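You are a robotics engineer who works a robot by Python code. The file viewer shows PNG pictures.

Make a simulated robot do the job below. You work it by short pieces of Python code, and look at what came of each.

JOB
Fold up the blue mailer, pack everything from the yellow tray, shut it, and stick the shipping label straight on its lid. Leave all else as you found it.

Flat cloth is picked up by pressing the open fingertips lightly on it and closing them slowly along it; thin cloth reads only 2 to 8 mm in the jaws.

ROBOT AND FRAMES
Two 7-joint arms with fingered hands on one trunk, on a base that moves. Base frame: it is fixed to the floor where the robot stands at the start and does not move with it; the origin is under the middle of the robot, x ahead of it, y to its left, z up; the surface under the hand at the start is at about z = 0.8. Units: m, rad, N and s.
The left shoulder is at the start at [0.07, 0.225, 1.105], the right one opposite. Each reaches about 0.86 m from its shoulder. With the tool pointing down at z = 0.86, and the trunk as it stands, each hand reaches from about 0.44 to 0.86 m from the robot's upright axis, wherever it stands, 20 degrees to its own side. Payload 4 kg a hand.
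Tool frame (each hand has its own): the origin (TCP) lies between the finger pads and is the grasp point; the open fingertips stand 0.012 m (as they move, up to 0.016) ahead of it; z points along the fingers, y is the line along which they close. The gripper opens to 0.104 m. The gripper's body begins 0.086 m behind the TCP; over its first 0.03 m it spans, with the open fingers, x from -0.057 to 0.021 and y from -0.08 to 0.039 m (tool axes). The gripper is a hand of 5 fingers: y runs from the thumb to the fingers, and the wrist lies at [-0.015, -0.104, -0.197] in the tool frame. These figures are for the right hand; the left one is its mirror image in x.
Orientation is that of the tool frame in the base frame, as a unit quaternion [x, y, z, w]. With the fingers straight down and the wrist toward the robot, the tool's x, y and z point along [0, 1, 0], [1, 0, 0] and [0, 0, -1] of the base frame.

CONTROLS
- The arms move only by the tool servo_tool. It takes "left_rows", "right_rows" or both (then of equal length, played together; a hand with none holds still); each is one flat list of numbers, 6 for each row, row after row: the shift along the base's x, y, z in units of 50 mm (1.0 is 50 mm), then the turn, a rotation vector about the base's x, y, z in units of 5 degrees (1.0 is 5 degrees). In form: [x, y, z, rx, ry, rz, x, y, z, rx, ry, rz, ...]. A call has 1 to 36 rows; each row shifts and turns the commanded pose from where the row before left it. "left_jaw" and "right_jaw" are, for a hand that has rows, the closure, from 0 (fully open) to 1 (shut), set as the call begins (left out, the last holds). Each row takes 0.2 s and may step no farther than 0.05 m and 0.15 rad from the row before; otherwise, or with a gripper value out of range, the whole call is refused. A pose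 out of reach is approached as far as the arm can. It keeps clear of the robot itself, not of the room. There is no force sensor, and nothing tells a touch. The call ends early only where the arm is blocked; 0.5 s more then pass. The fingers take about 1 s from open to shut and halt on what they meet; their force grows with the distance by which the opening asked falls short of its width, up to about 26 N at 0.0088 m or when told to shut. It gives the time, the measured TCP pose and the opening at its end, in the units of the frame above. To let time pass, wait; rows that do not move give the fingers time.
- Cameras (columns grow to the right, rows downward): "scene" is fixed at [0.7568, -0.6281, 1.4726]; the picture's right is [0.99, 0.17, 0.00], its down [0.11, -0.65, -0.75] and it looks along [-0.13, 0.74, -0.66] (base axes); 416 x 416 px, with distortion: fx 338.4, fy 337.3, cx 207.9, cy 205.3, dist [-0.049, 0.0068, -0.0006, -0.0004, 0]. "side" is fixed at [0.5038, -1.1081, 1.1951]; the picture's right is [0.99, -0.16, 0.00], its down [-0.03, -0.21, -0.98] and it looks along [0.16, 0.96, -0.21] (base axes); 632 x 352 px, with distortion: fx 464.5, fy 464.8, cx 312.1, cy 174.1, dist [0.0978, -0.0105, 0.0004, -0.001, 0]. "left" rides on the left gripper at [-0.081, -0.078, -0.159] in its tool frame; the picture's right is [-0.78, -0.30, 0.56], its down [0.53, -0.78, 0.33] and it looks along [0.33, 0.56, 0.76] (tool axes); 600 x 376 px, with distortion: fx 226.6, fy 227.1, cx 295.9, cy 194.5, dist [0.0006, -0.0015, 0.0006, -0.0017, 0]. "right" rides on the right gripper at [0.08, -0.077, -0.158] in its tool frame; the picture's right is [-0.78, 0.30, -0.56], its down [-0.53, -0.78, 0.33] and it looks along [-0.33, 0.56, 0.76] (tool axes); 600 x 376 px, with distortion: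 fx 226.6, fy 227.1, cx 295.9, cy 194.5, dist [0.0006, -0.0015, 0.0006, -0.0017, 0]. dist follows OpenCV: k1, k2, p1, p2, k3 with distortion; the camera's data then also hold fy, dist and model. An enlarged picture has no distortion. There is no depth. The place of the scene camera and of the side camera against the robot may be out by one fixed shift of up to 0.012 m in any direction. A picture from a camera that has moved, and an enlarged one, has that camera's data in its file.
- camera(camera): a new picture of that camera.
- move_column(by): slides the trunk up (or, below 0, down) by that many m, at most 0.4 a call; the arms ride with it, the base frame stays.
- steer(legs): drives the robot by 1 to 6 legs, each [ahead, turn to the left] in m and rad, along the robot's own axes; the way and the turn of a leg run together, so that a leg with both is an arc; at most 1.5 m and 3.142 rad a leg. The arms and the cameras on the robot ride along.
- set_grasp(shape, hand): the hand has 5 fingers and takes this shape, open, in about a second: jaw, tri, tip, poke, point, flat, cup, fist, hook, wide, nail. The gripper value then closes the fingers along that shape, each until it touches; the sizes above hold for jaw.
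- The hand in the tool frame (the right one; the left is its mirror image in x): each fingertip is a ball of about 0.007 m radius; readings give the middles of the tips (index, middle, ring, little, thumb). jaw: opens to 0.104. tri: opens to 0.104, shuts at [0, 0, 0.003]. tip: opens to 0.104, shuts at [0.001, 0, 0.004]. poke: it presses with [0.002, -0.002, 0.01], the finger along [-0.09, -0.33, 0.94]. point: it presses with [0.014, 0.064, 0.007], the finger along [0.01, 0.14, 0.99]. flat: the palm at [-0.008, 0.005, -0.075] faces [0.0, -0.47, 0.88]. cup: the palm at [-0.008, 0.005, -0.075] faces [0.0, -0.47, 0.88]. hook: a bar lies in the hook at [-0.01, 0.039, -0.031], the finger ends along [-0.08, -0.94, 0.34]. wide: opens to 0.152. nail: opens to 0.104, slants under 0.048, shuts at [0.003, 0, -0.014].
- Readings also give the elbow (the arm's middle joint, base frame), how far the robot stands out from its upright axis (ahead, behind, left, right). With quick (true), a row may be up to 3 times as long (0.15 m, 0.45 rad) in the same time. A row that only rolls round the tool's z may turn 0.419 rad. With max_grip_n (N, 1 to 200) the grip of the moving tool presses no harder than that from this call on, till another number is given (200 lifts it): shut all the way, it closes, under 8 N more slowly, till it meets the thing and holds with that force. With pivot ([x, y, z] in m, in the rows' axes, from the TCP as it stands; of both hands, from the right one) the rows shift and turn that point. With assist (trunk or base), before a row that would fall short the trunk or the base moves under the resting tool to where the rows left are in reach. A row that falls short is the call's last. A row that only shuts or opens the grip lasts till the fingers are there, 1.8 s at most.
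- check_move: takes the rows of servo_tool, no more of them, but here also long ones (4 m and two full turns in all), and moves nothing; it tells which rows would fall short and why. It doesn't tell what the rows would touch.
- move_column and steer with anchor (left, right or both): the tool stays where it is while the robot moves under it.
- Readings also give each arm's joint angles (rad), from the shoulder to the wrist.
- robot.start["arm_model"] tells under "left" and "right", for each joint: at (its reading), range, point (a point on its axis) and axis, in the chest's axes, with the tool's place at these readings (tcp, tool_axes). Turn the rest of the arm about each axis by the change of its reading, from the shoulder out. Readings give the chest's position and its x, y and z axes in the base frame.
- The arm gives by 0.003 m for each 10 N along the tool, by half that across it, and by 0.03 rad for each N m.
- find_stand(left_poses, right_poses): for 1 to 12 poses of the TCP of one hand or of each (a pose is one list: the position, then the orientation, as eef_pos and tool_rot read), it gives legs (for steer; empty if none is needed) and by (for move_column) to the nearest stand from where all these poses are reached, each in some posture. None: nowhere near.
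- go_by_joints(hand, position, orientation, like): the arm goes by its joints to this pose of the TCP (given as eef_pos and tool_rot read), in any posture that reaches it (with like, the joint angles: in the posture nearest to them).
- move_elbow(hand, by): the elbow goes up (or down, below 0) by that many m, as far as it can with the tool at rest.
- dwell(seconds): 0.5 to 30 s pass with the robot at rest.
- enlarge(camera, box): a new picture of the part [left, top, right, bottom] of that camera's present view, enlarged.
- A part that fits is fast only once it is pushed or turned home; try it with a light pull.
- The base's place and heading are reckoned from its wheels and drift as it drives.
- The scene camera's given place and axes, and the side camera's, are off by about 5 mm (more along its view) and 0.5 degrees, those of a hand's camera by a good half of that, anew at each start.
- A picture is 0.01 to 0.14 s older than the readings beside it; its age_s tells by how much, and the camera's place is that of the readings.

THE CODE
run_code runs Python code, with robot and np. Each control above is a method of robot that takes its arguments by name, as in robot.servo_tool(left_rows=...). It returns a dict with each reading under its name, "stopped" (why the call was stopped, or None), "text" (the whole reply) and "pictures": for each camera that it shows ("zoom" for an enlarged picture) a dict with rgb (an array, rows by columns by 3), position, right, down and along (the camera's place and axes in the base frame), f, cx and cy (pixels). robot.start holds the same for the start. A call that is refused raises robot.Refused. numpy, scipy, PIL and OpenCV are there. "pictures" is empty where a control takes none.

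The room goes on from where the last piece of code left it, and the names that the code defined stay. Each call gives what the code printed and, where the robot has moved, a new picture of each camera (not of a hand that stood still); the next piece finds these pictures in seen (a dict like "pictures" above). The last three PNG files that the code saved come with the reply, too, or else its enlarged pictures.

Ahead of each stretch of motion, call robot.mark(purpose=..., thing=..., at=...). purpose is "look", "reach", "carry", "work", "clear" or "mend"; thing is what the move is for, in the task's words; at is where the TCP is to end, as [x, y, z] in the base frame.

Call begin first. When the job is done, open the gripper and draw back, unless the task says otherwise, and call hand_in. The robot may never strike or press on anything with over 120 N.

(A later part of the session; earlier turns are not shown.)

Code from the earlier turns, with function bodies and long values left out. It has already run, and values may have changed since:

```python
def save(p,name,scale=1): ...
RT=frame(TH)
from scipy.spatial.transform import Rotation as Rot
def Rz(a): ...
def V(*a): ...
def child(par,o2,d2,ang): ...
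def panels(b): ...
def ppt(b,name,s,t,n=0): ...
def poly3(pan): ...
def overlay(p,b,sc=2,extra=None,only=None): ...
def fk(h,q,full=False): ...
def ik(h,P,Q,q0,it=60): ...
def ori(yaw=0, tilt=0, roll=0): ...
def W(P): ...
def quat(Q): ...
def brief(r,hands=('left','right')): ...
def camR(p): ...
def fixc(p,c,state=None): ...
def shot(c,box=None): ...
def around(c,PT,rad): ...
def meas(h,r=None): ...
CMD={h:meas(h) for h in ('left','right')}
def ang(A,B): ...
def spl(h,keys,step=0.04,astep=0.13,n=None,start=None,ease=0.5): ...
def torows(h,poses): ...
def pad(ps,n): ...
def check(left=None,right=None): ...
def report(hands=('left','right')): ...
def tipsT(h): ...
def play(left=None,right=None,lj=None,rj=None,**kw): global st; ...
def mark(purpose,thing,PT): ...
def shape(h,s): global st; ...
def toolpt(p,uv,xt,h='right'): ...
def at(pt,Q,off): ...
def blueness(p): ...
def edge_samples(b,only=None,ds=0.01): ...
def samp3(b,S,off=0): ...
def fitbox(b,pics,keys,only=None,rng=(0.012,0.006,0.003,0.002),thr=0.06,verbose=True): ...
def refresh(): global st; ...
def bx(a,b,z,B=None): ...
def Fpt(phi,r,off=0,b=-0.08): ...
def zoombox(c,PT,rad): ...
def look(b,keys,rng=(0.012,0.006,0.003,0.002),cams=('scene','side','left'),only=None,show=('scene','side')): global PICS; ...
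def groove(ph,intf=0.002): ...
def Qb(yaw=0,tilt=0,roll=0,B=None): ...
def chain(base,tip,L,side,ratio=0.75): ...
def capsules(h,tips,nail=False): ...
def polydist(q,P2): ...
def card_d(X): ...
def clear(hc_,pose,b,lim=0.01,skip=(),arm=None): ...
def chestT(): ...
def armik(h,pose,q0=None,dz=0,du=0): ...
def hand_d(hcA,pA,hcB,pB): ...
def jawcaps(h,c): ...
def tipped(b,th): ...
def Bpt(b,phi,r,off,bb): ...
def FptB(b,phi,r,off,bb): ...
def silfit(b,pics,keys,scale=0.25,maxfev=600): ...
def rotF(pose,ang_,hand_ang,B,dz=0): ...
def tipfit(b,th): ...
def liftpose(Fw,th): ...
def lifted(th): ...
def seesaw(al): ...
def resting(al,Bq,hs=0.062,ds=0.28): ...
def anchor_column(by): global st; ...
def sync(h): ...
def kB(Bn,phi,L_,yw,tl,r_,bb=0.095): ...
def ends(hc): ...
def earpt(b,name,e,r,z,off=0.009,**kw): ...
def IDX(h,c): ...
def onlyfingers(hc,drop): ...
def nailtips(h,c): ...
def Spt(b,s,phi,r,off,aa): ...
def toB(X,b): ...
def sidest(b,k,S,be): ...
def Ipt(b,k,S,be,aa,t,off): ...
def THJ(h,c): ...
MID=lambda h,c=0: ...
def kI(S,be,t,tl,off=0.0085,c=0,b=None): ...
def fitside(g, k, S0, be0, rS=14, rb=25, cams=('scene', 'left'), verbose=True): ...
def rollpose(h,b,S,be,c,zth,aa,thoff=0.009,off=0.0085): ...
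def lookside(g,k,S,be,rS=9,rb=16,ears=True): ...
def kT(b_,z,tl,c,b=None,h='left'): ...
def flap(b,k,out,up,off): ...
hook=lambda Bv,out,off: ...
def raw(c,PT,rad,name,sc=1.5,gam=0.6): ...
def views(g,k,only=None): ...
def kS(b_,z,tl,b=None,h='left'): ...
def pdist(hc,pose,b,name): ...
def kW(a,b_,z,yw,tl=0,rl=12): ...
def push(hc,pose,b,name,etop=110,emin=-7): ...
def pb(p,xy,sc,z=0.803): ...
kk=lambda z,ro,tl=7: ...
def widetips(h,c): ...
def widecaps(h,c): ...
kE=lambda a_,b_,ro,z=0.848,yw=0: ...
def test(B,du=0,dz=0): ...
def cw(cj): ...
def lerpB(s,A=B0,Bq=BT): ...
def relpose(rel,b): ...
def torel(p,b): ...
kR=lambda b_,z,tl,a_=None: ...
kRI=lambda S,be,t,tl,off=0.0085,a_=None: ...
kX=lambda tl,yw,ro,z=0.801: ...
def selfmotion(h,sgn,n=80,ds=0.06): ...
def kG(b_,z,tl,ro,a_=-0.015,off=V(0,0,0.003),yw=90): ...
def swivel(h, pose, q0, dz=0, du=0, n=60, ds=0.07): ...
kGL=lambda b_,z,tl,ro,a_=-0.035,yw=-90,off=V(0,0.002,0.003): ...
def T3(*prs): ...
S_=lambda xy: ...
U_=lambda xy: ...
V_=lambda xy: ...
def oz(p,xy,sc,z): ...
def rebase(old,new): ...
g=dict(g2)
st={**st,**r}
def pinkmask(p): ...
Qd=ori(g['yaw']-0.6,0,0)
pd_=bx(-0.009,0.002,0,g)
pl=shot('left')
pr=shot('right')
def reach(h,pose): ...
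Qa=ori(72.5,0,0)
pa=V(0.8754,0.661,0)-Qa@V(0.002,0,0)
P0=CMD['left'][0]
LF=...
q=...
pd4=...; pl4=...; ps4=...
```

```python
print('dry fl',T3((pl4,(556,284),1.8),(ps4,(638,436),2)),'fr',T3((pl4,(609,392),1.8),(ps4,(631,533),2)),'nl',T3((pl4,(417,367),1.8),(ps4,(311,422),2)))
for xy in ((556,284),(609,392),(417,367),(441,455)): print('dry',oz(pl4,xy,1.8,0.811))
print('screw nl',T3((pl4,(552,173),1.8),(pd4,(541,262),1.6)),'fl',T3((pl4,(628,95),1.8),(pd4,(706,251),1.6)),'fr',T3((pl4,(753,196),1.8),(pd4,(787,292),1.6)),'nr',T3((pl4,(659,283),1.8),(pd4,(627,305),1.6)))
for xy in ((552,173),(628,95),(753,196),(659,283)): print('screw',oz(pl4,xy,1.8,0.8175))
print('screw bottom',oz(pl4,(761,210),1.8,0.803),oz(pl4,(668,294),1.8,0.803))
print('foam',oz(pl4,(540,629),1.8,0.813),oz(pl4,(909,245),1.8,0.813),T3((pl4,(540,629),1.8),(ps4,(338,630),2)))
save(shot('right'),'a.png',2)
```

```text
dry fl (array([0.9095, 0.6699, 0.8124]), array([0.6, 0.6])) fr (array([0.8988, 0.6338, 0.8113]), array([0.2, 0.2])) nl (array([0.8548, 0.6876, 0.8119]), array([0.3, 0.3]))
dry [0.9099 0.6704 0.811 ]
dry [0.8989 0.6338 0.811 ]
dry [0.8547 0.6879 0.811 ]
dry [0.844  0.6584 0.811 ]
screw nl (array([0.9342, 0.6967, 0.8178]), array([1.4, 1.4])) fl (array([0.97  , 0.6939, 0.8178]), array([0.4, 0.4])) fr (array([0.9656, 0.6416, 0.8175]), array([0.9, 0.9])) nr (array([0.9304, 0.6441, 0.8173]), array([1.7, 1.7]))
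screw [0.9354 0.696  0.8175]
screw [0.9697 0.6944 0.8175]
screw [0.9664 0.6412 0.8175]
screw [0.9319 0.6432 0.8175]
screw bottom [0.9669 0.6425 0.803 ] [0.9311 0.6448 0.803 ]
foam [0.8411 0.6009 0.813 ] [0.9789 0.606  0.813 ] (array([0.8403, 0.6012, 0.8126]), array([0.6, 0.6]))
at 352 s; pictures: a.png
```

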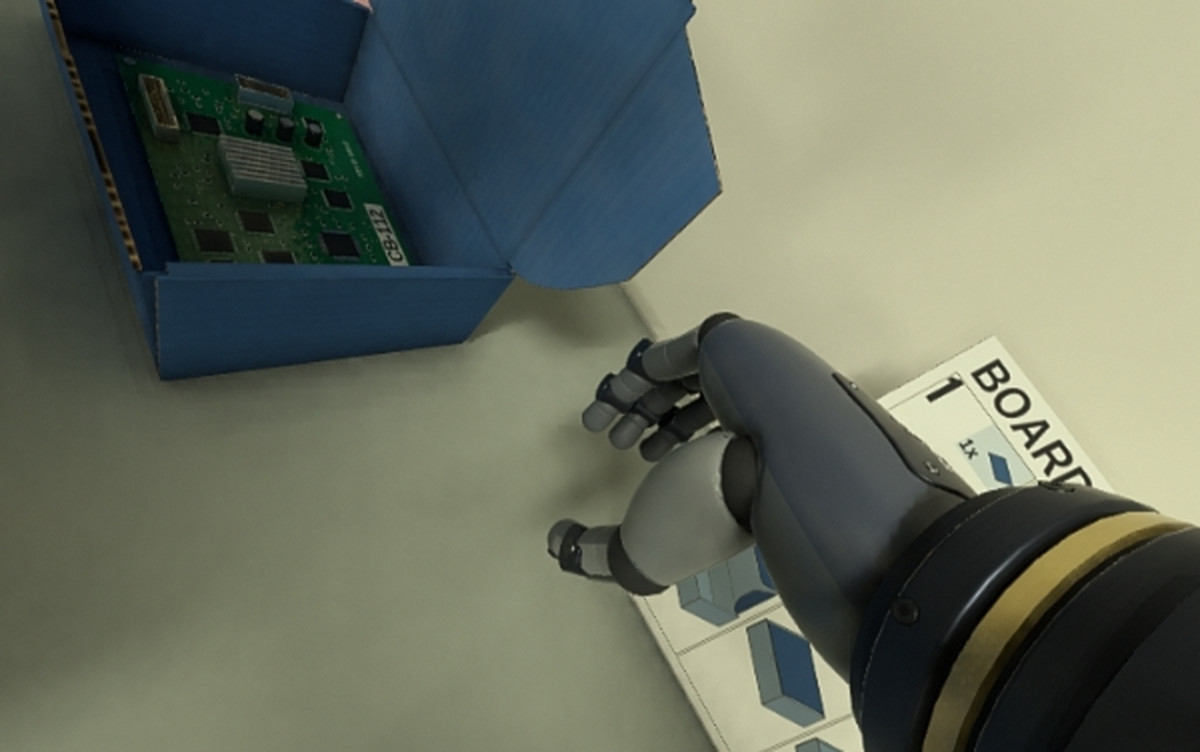

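```python
Qa=ori(72.2,-0.5,0); kD=(V(0.8776,0.6602,0.8148),Qa)
play(left=[(kD[0]+V(0,0,z),Qa) for z in (0.017,0.005,0)])
play(left=[kD],lj=1.0,max_grip_n=6); report(('left',))
if 0.028<st['left_finger_gap']<0.045:
    mark('carry','drying agent into the mailer',bx(0.026,-0.06,0.829,g))
    play(left=[(kD[0]+V(-0.001*i,-0.001*i,z),Qa) for i,z in enumerate((0.004,0.012,0.026))]); report(('left',))
d1=shot('left',[220,120,440,340]); save(d1,'a.png',1.8)
save(around('scene',V(0.875,0.66,0.83),0.06),'b.png',2)
```

```text
t 354.5 stopped None chest z 1.1589
  left T [0.877  0.6621 0.8175] err mm [-0.6  1.9  2.7] rot deg [ 0.2 -0.2  0.8] gap 0.0346 q [0.929, 0.853, -0.658, 0.768, 0.443, -1.215, 1.117] elb [0.54 0.47 1.03]
    tips tool [[-0.0061, 0.0221, 0.0057], [0.0108, 0.0264, 0.0033], [0.0284, 0.0206, 0.0], [0.0429, 0.0185, -0.0118], [0.0005, -0.03, 0.003]]
t 355.7 stopped None chest z 1.1589
  left T [0.8761 0.659  0.8411] err mm [0.5 0.8 0.3] rot deg [-0.1  0.2  0.7] gap 0.0324 q [0.939, 0.883, -0.644, 0.838, 0.456, -1.286, 1.107] elb [0.54 0.47 1.04]
    tips tool [[-0.0073, 0.0224, 0.005], [0.0105, 0.0225, 0.003], [0.0282, 0.0185, 0.0005], [0.0419, 0.0186, -0.0119], [-0.0005, -0.0251, 0.0026]]
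at 356 s; pictures: scene, left, side, a.png, b.png
```

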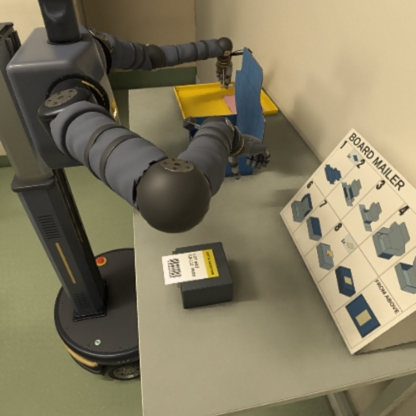

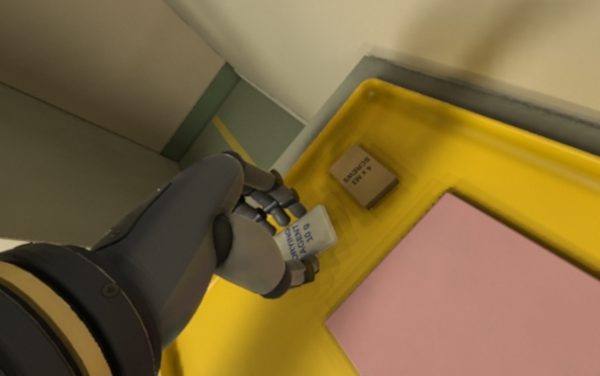

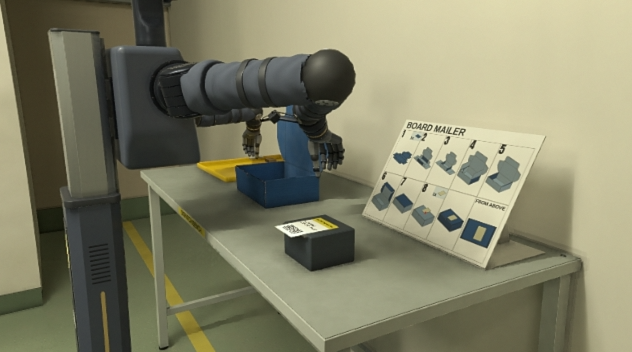

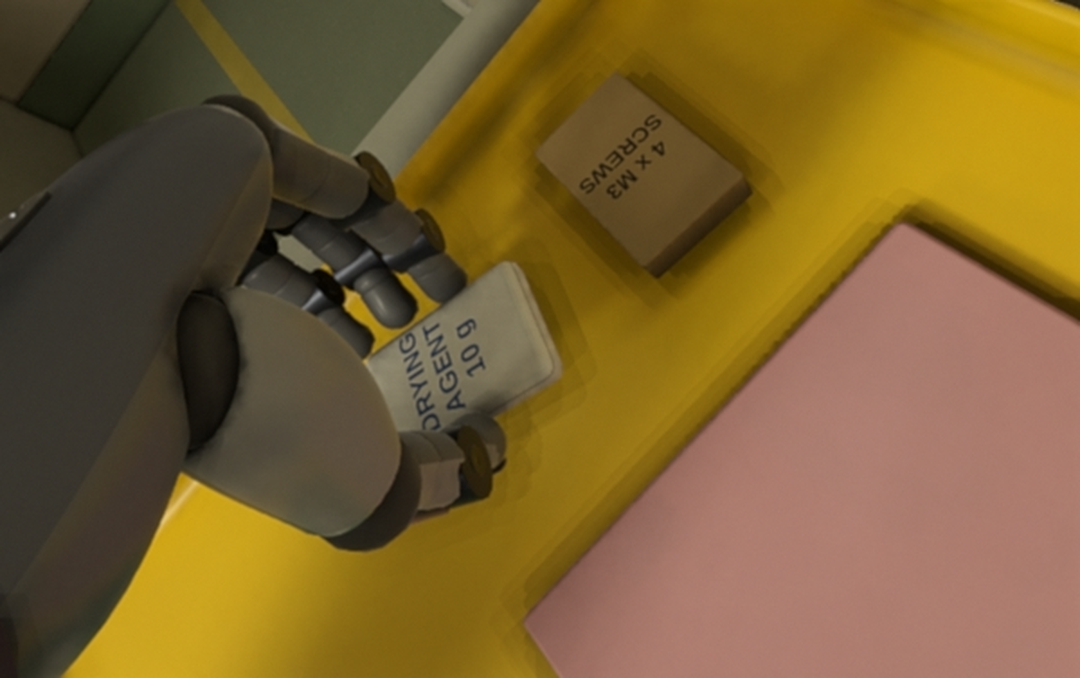

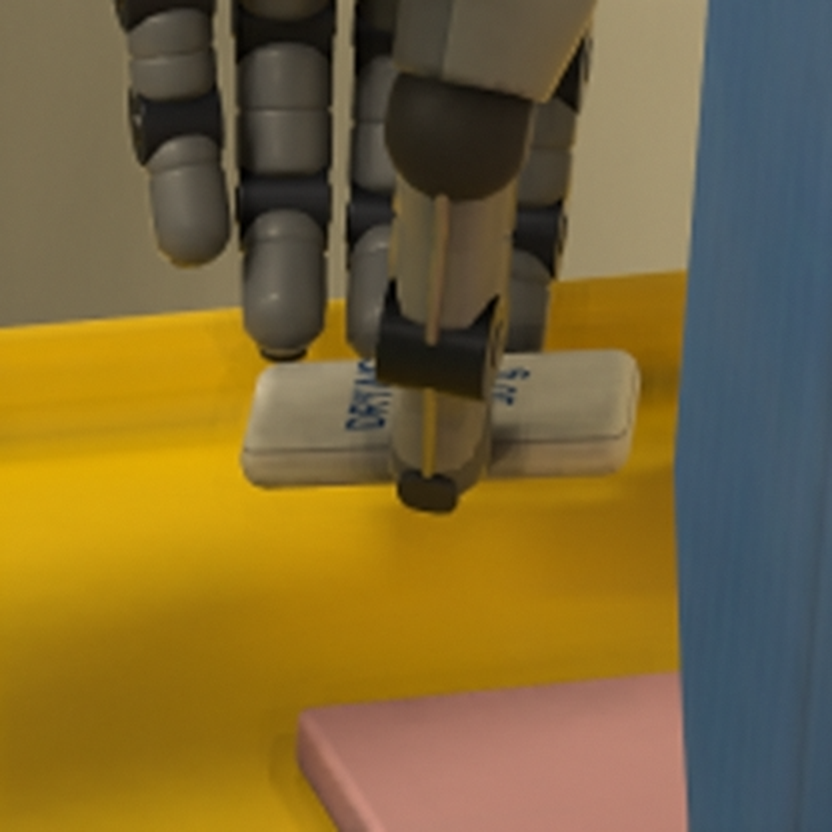

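```python
s1=around('scene',V(0.875,0.66,0.835),0.045); e1=around('side',V(0.875,0.66,0.835),0.04); d1=shot('left',[250,170,380,300])
r=robot.dwell(seconds=1.5); st={**st,**r}; report(('left',))
s2=around('scene',V(0.875,0.66,0.835),0.045); e2=around('side',V(0.875,0.66,0.835),0.04); d2=shot('left',[250,170,380,300])
save(np.hstack([s1['rgb'],s2['rgb']]),'a.png',1.6); save(np.vstack([e1['rgb'],e2['rgb']]),'b.png',1.4); save(np.vstack([d1['rgb'],d2['rgb']]),'c.png',1.4)
```

```text
t 357.2 stopped None chest z 1.1589
  left T [0.8762 0.6589 0.841 ] err mm [0.6 0.7 0.2] rot deg [-0.1  0.2  0.7] gap 0.0318 q [0.941, 0.881, -0.644, 0.836, 0.454, -1.285, 1.107] elb [0.54 0.48 1.04]
    tips tool [[-0.0073, 0.0224, 0.005], [0.0105, 0.0225, 0.003], [0.0267, 0.0197, -0.0001], [0.0419, 0.0186, -0.0119], [0.0001, -0.0259, 0.0031]]
at 357 s; pictures: scene, side, a.png, b.png, c.png
```

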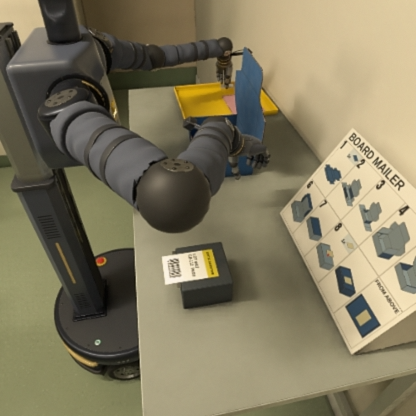

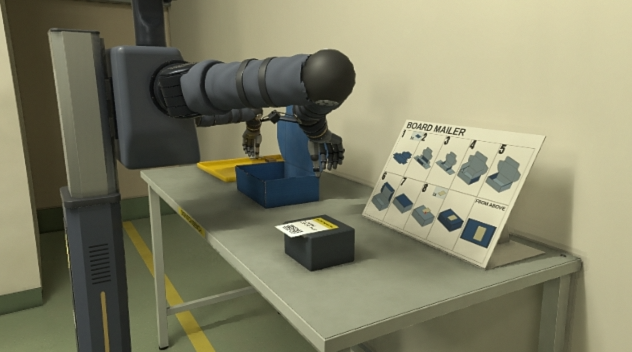

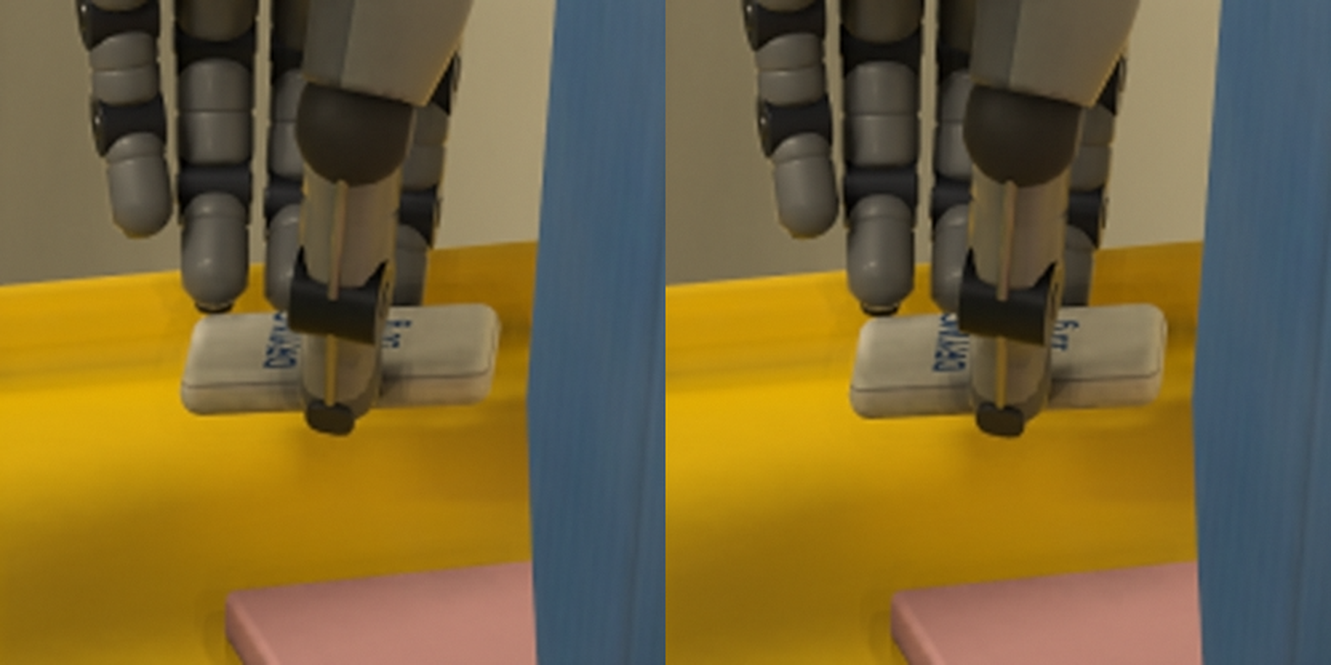

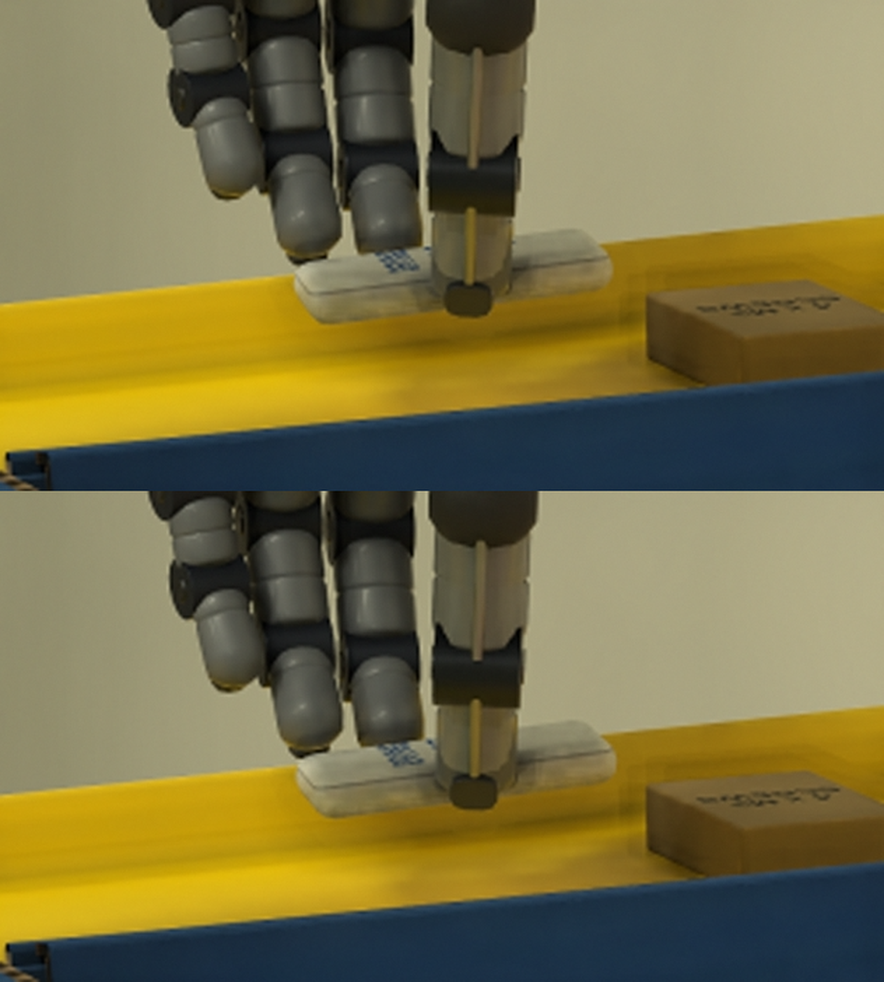

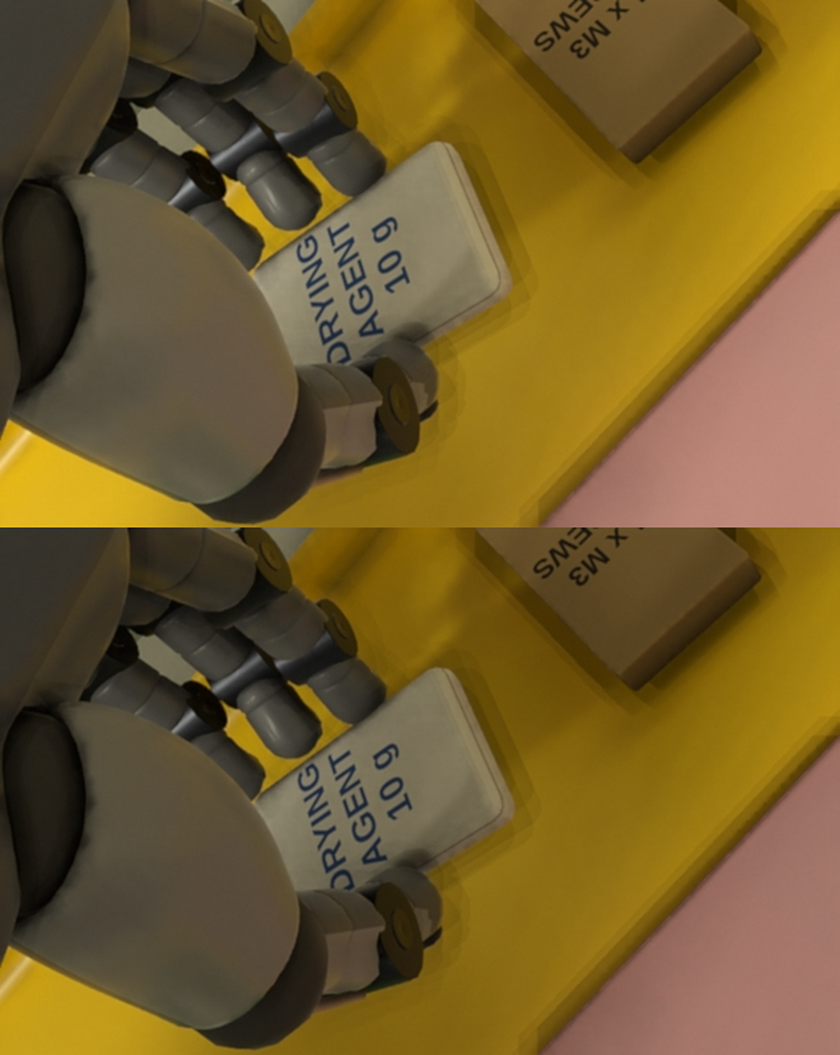

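```python
Qd=ori(g['yaw']-0.6,0,0); pd_=bx(0.027,-0.063,0,g)
LF=spl('left',[(V(0.85,0.635,0.875),ori(66)),(V(0.775,0.50,0.912),ori(42)),(V(0.73,0.32,0.922),ori(15)),(pd_+V(-0.004,0.06,0.915),ori(0)),(pd_+V(0,0.004,0.88),Qd),(pd_+V(0,0,0.845),Qd)],step=0.048,astep=0.14,ease=0.3)
LF+=[(pd_+V(0,0,z),Qd) for z in (0.835,0.8308)]
q=None
for p in LF:
    q,e,arm=armik('left',p,q); c_=clear(widecaps('left',0.76),p,g,0.016,arm=arm,skip=('tray','table','floor'))
    if c_: print(np.round(p[0],3),c_)
print(hand_d(widecaps('left',0.76),LF[-1],widecaps('right',0.72),CMD['right']))
if check(left=LF):
    play(left=LF); report(('left',))
    save(shot('left',[200,100,500,376]),'a.png',1.8)
```

```text
[0.74  0.153 0.916] ['L/mid0 14', 'L/mid1 15']
[0.743 0.113 0.907] ['L/mid0 8', 'L/mid1 9']
[0.745 0.083 0.881] ['B/mid1 13', 'B/mid2 14', 'L/mid0 3', 'L/mid1 4']
[0.745 0.079 0.845] ['B/mid0 2', 'B/mid1 3', 'L/mid0 3', 'L/mid1 4']
[0.745 0.079 0.835] ['B/mid0 2', 'B/mid1 3', 'L/mid0 6', 'L/mid1 9']
[0.745 0.079 0.831] ['B/mid0 2', 'B/mid1 3', 'L/mid0 8', 'L/ring_f0 11']
cam/idx0 108
check(18 rows): every row is in reach
t 361.0 stopped None chest z 1.1582
  left T [0.7437 0.0761 0.8303] err mm [-1.5 -2.8 -0.5] rot deg [0.  0.  0.8] gap 0.0317 q [0.721, 0.545, -1.108, 2.136, 0.318, -1.639, 1.148] elb [0.55 0.38 0.95]
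    tips tool [[-0.0057, 0.0217, 0.0042], [0.0103, 0.022, 0.0034], [0.0269, 0.0176, -0.0007], [0.0419, 0.0186, -0.0119], [0.0001, -0.0259, 0.0031]]
at 361 s; pictures: scene, left, side, a.png
```

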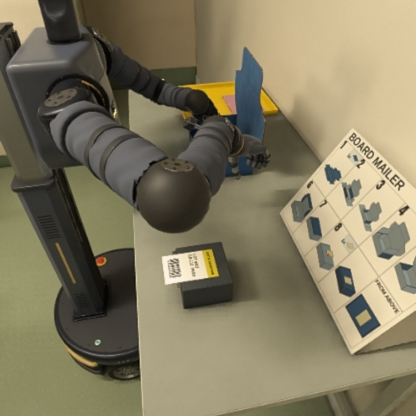

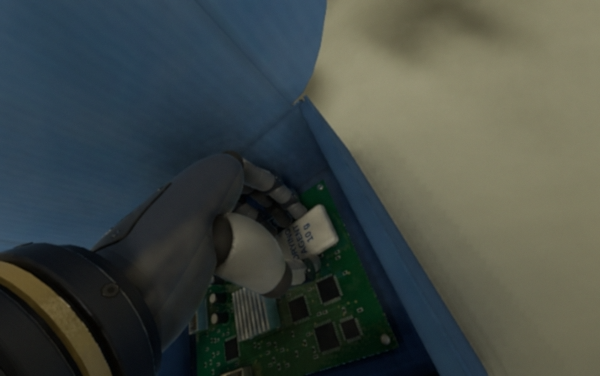

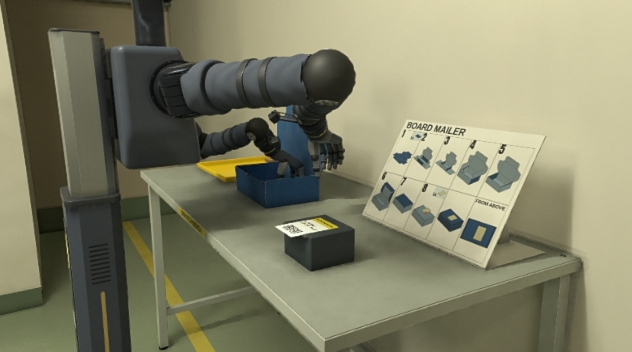

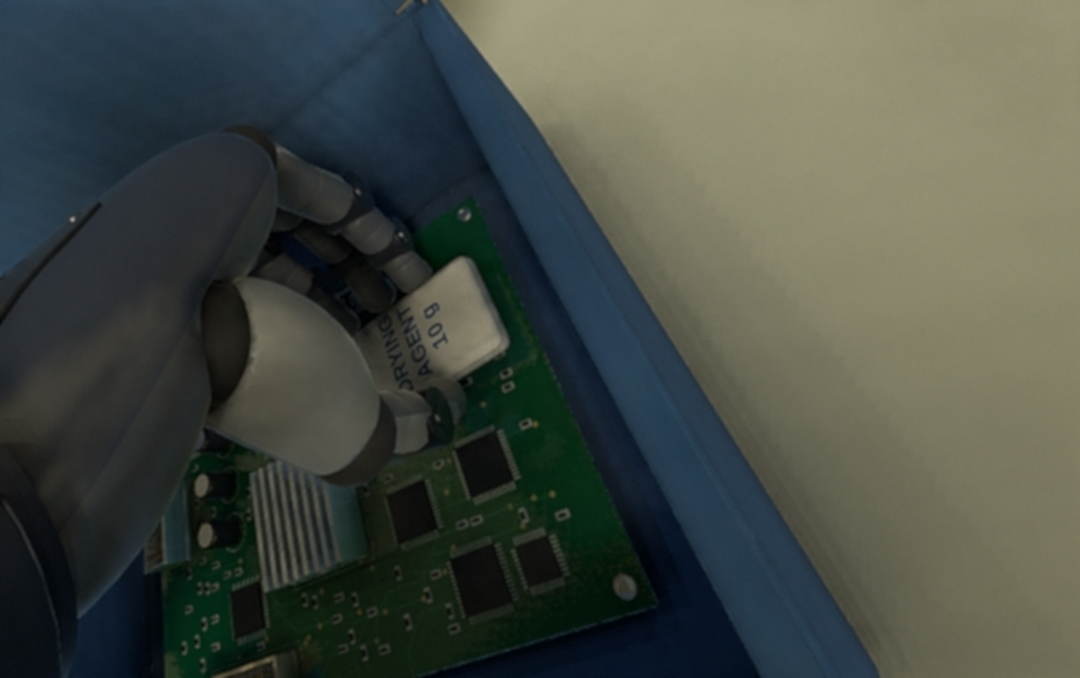

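```python
for yw,tl,ro in ((2,3,24),(4,3,26),(0,3,28),(6,4,22)):
    Qs=ori(yw,tl,ro); ks=at(V(0.9505,0.6665,0.8125),Qs,V(-0.003,0,0.0035))
    q,e,arm=armik('left',ks,[0.85,0.99,-0.76,1.1,1.15,-0.9,0.0])
    Qs2=ori(yw+0.5,tl,ro); kp=at(bx(-0.031,-0.058,0.8255,g),Qs2,V(-0.003,0,0.0035)); q2,e2,arm2=armik('left',kp)
    print(yw,tl,ro,np.round(q,2),'%.4f'%e,np.round((ks[0]+widetips('left',0.77)@Qs.T)[:,2],4),clear(widecaps('left',0.68),kp,g,0.02,arm=arm2,skip=('table','floor')),hand_d(widecaps('left',0.7),kp,widecaps('right',0.72),CMD['right']),np.round(q2,2))
```

```text
2 3 24 [ 1.07  0.78 -0.78  0.44  1.   -0.63 -0.55] 0.0000 [0.8123 0.8189 0.8293 0.8485 0.8133] ['F/th0 9', 'F/th1 12', 'bR/th0 20', 'bR/idx0 20', 'IR/th0 20', 'IR/idx0 20'] cam/th0 101 [ 1.46  0.26 -2.    2.15  0.72 -1.89  1.86]
4 3 26 [ 1.05  0.79 -0.81  0.5   0.9  -0.63 -0.4 ] 0.0000 [0.8122 0.8193 0.8301 0.8496 0.8134] ['F/th0 10', 'F/th1 12', 'bR/th0 16', 'bR/idx0 17', 'IR/th0 16', 'IR/idx0 17'] cam/th0 94 [ 1.55  0.18 -2.08  2.12  0.84 -1.84  1.95]
0 3 28 [ 1.02  0.81 -0.81  0.54  0.94 -0.61 -0.48] 0.0000 [0.8121 0.8198 0.831  0.8507 0.8135] ['F/th0 8', 'F/th1 12', 'SR/idx0 18', 'SR/palm 20', 'bR/idx0 13', 'bR/palm 15', 'IR/idx0 13', 'IR/palm 15'] cam/th0 104 [ 1.51  0.19 -2.06  2.13  0.78 -1.88  1.86]
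6 4 22 [ 1.07  0.78 -0.78  0.44  0.97 -0.63 -0.45] 0.0000 [0.8128 0.8189 0.8287 0.8477 0.8127] ['F/th0 10', 'F/th1 12'] cam/th0 95 [ 1.46  0.25 -2.01  2.15  0.74 -1.89  1.94]
at 361 s; pictures: none, as the robot has not moved
```

```python
print([j['range'] for j in robot.start['arm_model']['left']['joints']] if 'joints' in robot.start['arm_model']['left'] else robot.start['arm_model']['left'].keys())
Qs=ori(1,3,25); kS=at(V(0.9505,0.6660,0.8128),Qs,V(-0.003,0,0.0035))
P0=CMD['left'][0]
LF=[(P0+V(-0.001,0,0.0),Qd)]+spl('left',[(P0+V(-0.003,0.002,0.04),Qd),(P0+V(-0.008,0.04,0.088),ori(-2)),(V(0.728,0.30,0.928),ori(0,0,4)),(V(0.765,0.50,0.915),ori(1,2,12)),(V(0.89,0.63,0.875),ori(1,3,22)),(kS[0]+V(0,-0.004,0.03),Qs)],step=0.047,ease=0.4,start=(P0+V(-0.001,0,0),Qd))
q=None
for p in LF:
    q,e,arm=armik('left',p,q); c_=clear(widecaps('left',0.68),p,g,0.012,arm=arm,skip=('tray','table','floor'))
    if c_: print(np.round(p[0],3),c_)
kp=at(bx(-0.031,-0.058,0.8255,g),ori(-3,3,23),V(-0.003,0,0.0035)); print(reach('left',kp))
if check(left=LF+[kS]):
    mark('reach','box of screws in the tray',kS[0])
    play(left=LF,lj=0.68,max_grip_n=16); report(('left',))
    pl5=shot('left',[220,120,440,340]); save(pl5,'a.png',1.8)
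    pd5=around('side',V(0.95,0.667,0.825),0.05); save(pd5,'b.png',1.6); save(shot('right'),'c.png',2)
```

```text
dict_keys(['at', 'range', 'point', 'axis', 'slides', 'tcp', 'tool_axes'])
[0.744 0.079 0.831] ['B/mid0 -0', 'B/mid1 1', 'L/mid0 6', 'L/ring_f0 9']
[0.743 0.081 0.866] ['B/mid1 7', 'B/mid2 11', 'L/mid0 2', 'L/mid1 3']
[0.74  0.095 0.901] ['L/mid0 7', 'L/mid1 8']
every row is in reach
check(20 rows): every row is in reach
t 366.1 stopped None chest z 1.1618
  left T [0.9519 0.6624 0.8466] err mm [ 1.6 -0.9 -0.6] rot deg [-0.  -0.1  0.5] gap 0.0487 q [1.023, 0.824, -0.672, 0.597, 0.869, -0.721, -0.466] elb [0.56 0.46 1.05]
    tips tool [[-0.0061, 0.0311, 0.0032], [0.011, 0.032, 0.004], [0.029, 0.0321, 0.0001], [0.0414, 0.0341, -0.0125], [0.0003, -0.0333, 0.003]]
at 366 s; pictures: scene, left, side, a.png, b.png, c.png
```

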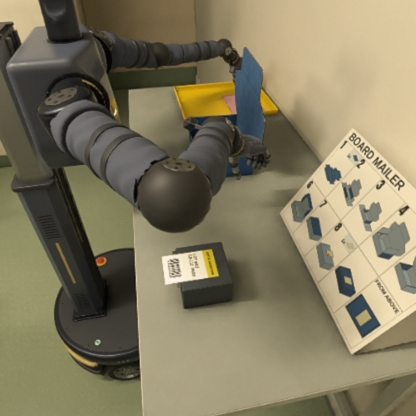

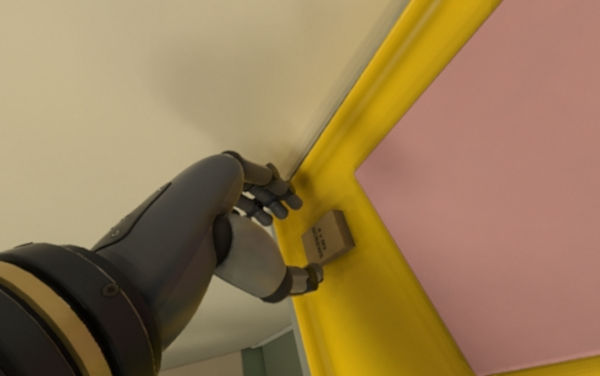

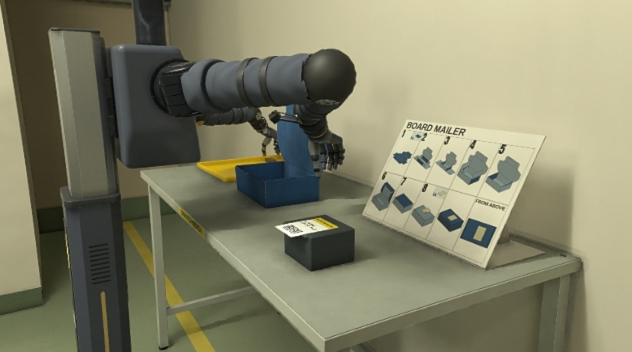

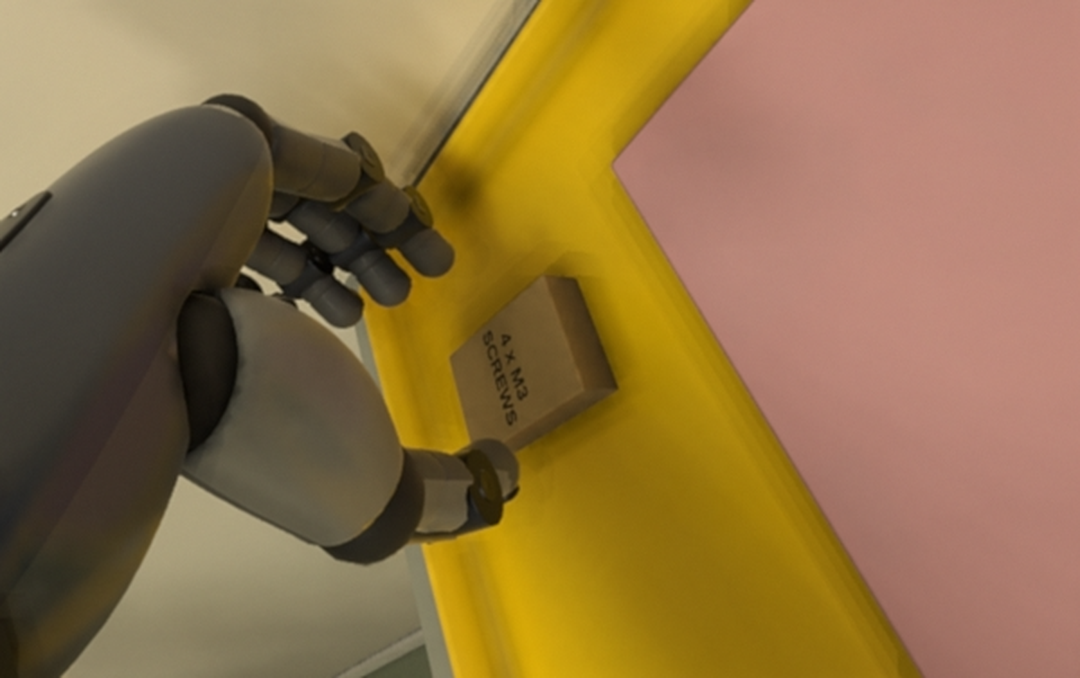

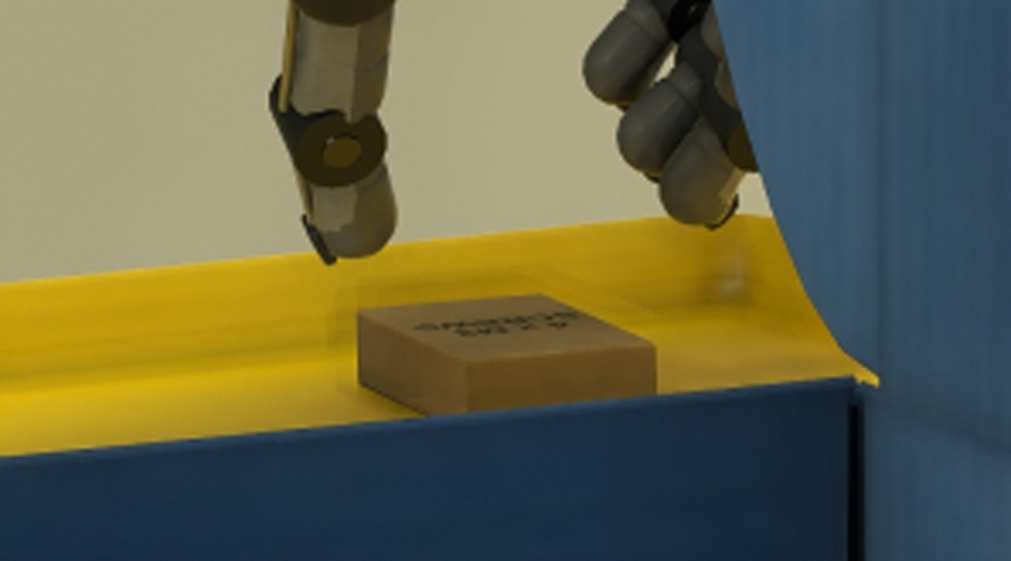

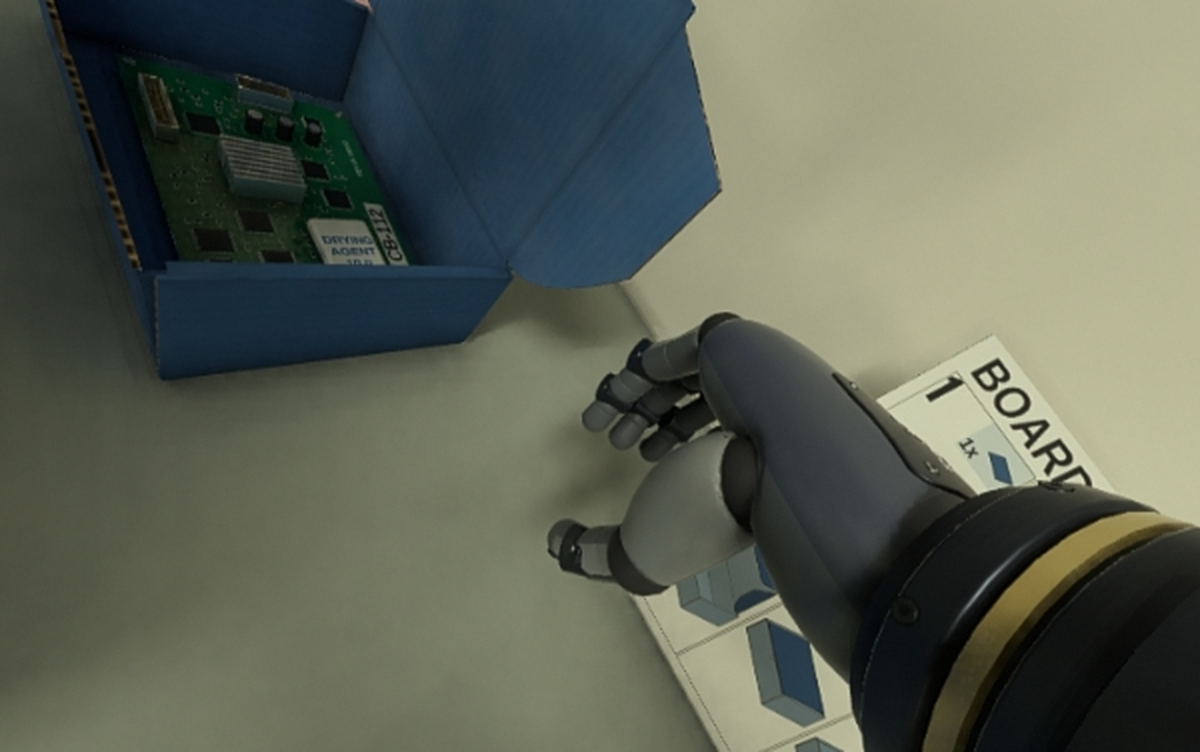

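```python
cs=[oz(pl5,xy,1.8,0.8175) for xy in ((546,277),(586,391),(450,356))]; print(cs)
c0=(cs[1]+cs[2])/2; print('centre',c0,'bottom',oz(pl5,(617,387),1.8,0.803),oz(pl5,(578,279),1.8,0.803), T3((pl5,(617,387),1.8),(pl4,(668,294),1.8)))
kS=at(V(np.clip(c0[0],0.947,0.953)-0.0005,0.667,0.8128),Qs,V(-0.003,0,0.0035))
play(left=[(kS[0]+V(0,-0.002*f,0.03*f),Qs) for f in (0.5,0.15,0)])
play(left=[kS],lj=1.0,max_grip_n=6); report(('left',)); print(np.round(tipsT('left'),4))
if 0.022<st['left_finger_gap']<0.042:
    mark('carry','box of screws into the mailer',kp[0])
    play(left=[(kS[0]+V(-0.001*i,-0.001*i,z),Qs) for i,z in enumerate((0.004,0.012,0.026))]); report(('left',))
pl6=shot('left',[220,120,440,340]); save(pl6,'a.png',1.8)
pd6=around('side',V(0.95,0.667,0.84),0.05); save(pd6,'b.png',1.6)
```

```text
[array([0.9641, 0.6418, 0.8175]), array([0.9292, 0.6446, 0.8175]), array([0.9696, 0.6963, 0.8175])]
centre [0.9494  0.67045 0.8175 ] bottom [0.9313 0.6466 0.803 ] [0.9657 0.6432 0.803 ] (array([0.9307, 0.6445, 0.8049]), array([0.5, 0.5]))
t 368.4 stopped None chest z 1.161
  left T [0.9483 0.6669 0.8183] err mm [-0.4 -1.4  1.1] rot deg [ 0.1 -0.3  0.6] gap 0.0316 q [1.025, 0.775, -0.656, 0.471, 0.902, -0.637, -0.555] elb [0.56 0.45 1.05]
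    tips tool [[-0.0063, 0.0232, 0.0041], [0.0118, 0.0232, 0.004], [0.0269, 0.0172, 0.0001], [0.0424, 0.0197, -0.0116], [0.0, -0.0235, 0.0021]]
[[0.9718 0.663  0.8131]
 [0.9713 0.6794 0.8209]
 [0.9647 0.6913 0.8305]
 [0.9663 0.7004 0.8478]
 [0.9249 0.6676 0.8152]]
t 369.4 stopped None chest z 1.161
  left T [0.9475 0.6664 0.8432] err mm [ 0.9  0.2 -0. ] rot deg [ 0.1 -0.3  0.6] gap 0.0293 q [1.007, 0.831, -0.66, 0.604, 0.866, -0.712, -0.468] elb [0.55 0.46 1.05]
    tips tool [[-0.006, 0.0224, 0.0039], [0.0106, 0.0216, 0.0045], [0.0267, 0.016, -0.0002], [0.0421, 0.0185, -0.0118], [-0.0006, -0.025, 0.0032]]
at 369 s; pictures: scene, left, side, a.png, b.png
```

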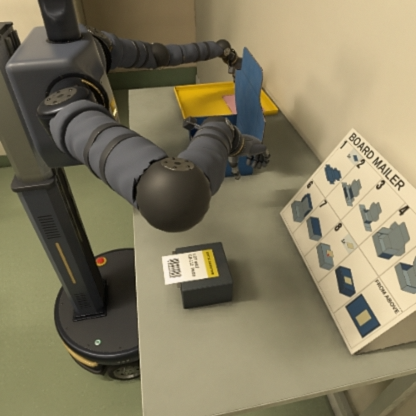

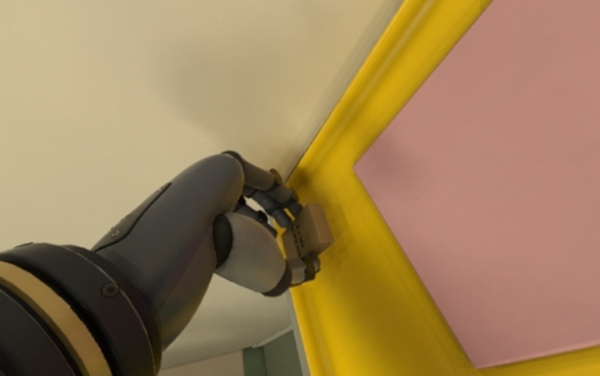

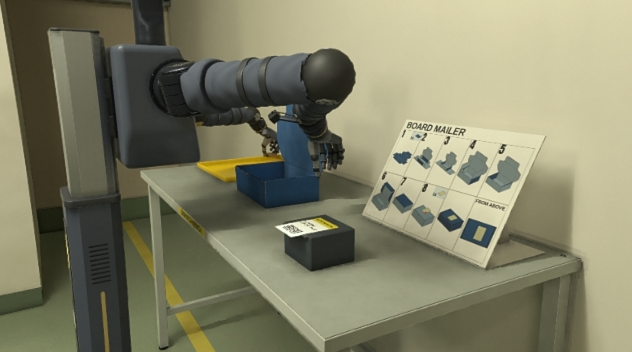

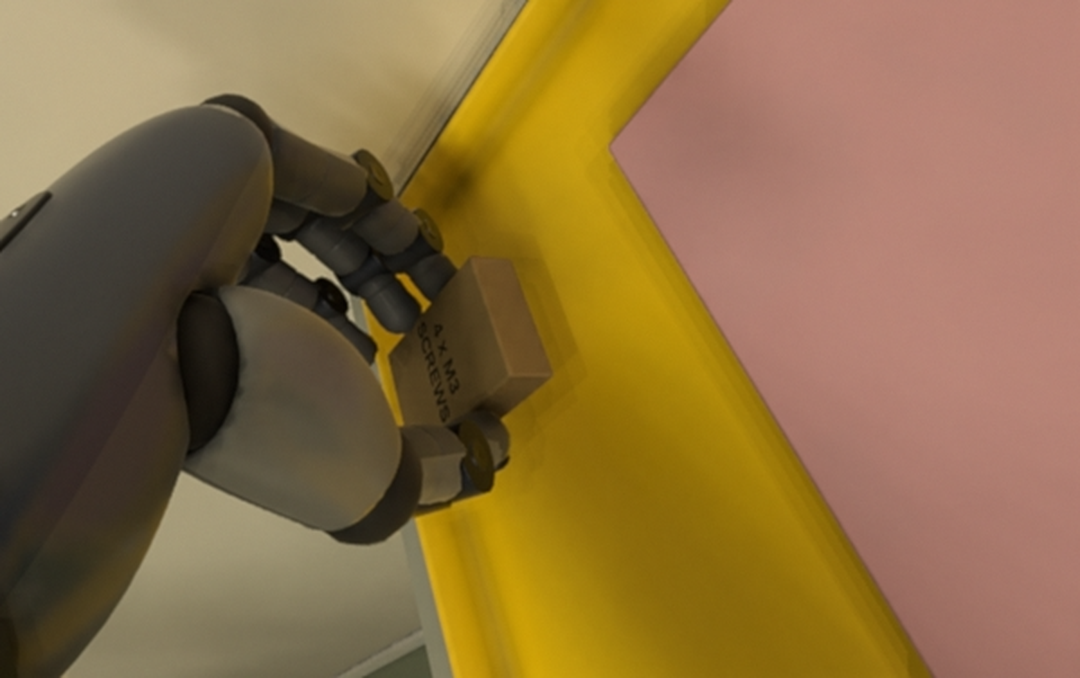

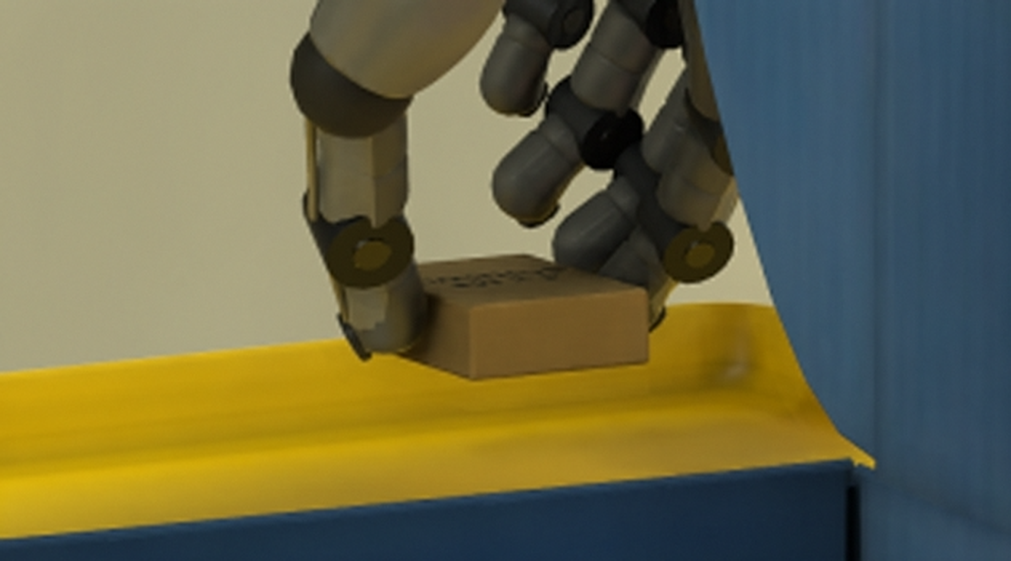

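```python
Qs2=ori(-1,3,25); kp=at(bx(-0.0315,-0.059,0.8256,g),Qs2,V(-0.003,0,0.0035))
LF=spl('left',[(V(0.89,0.625,0.878),Qs),(V(0.77,0.50,0.915),Qs),(V(0.712,0.32,0.925),Qs2),(kp[0]+V(0.004,0.06,0.088),Qs2),(kp[0]+V(0.001,0.004,0.055),Qs2),(kp[0]+V(0,0,0.016),Qs2)],step=0.047,ease=0.3)
LF+=[(kp[0]+V(0,0,z),Qs2) for z in (0.005,0)]
q=None
for p in LF:
    q,e,arm=armik('left',p,q); c_=clear(widecaps('left',0.78),p,g,0.014,arm=arm,skip=('tray','table','floor'))
    if c_: print(np.round(p[0],3),c_)
if check(left=LF):
    play(left=LF); report(('left',))
    save(shot('left',[200,100,500,376]),'a.png',1.8); save(shot('right',[0,0,300,200]),'b.png',1.8)
```

```text
[0.687 0.087 0.846] ['F/th0 11']
[0.687 0.087 0.835] ['F/th0 11']
[0.687 0.087 0.83 ] ['F/th0 10']
check(19 rows): every row is in reach
t 373.9 stopped None chest z 1.1586
  left T [0.6873 0.0848 0.8323] err mm [ 0.5 -2.2  2.3] rot deg [-0.  -0.4  0.3] gap 0.0297 q [1.555, 0.209, -2.094, 2.166, 0.764, -1.81, 1.901] elb [0.68 0.28 1.14]
    tips tool [[-0.006, 0.0224, 0.0039], [0.011, 0.0198, 0.0032], [0.0275, 0.0153, 0.0001], [0.0434, 0.0172, -0.0117], [-0.0006, -0.0237, 0.0036]]
at 374 s; pictures: scene, left, side, a.png, b.png
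```

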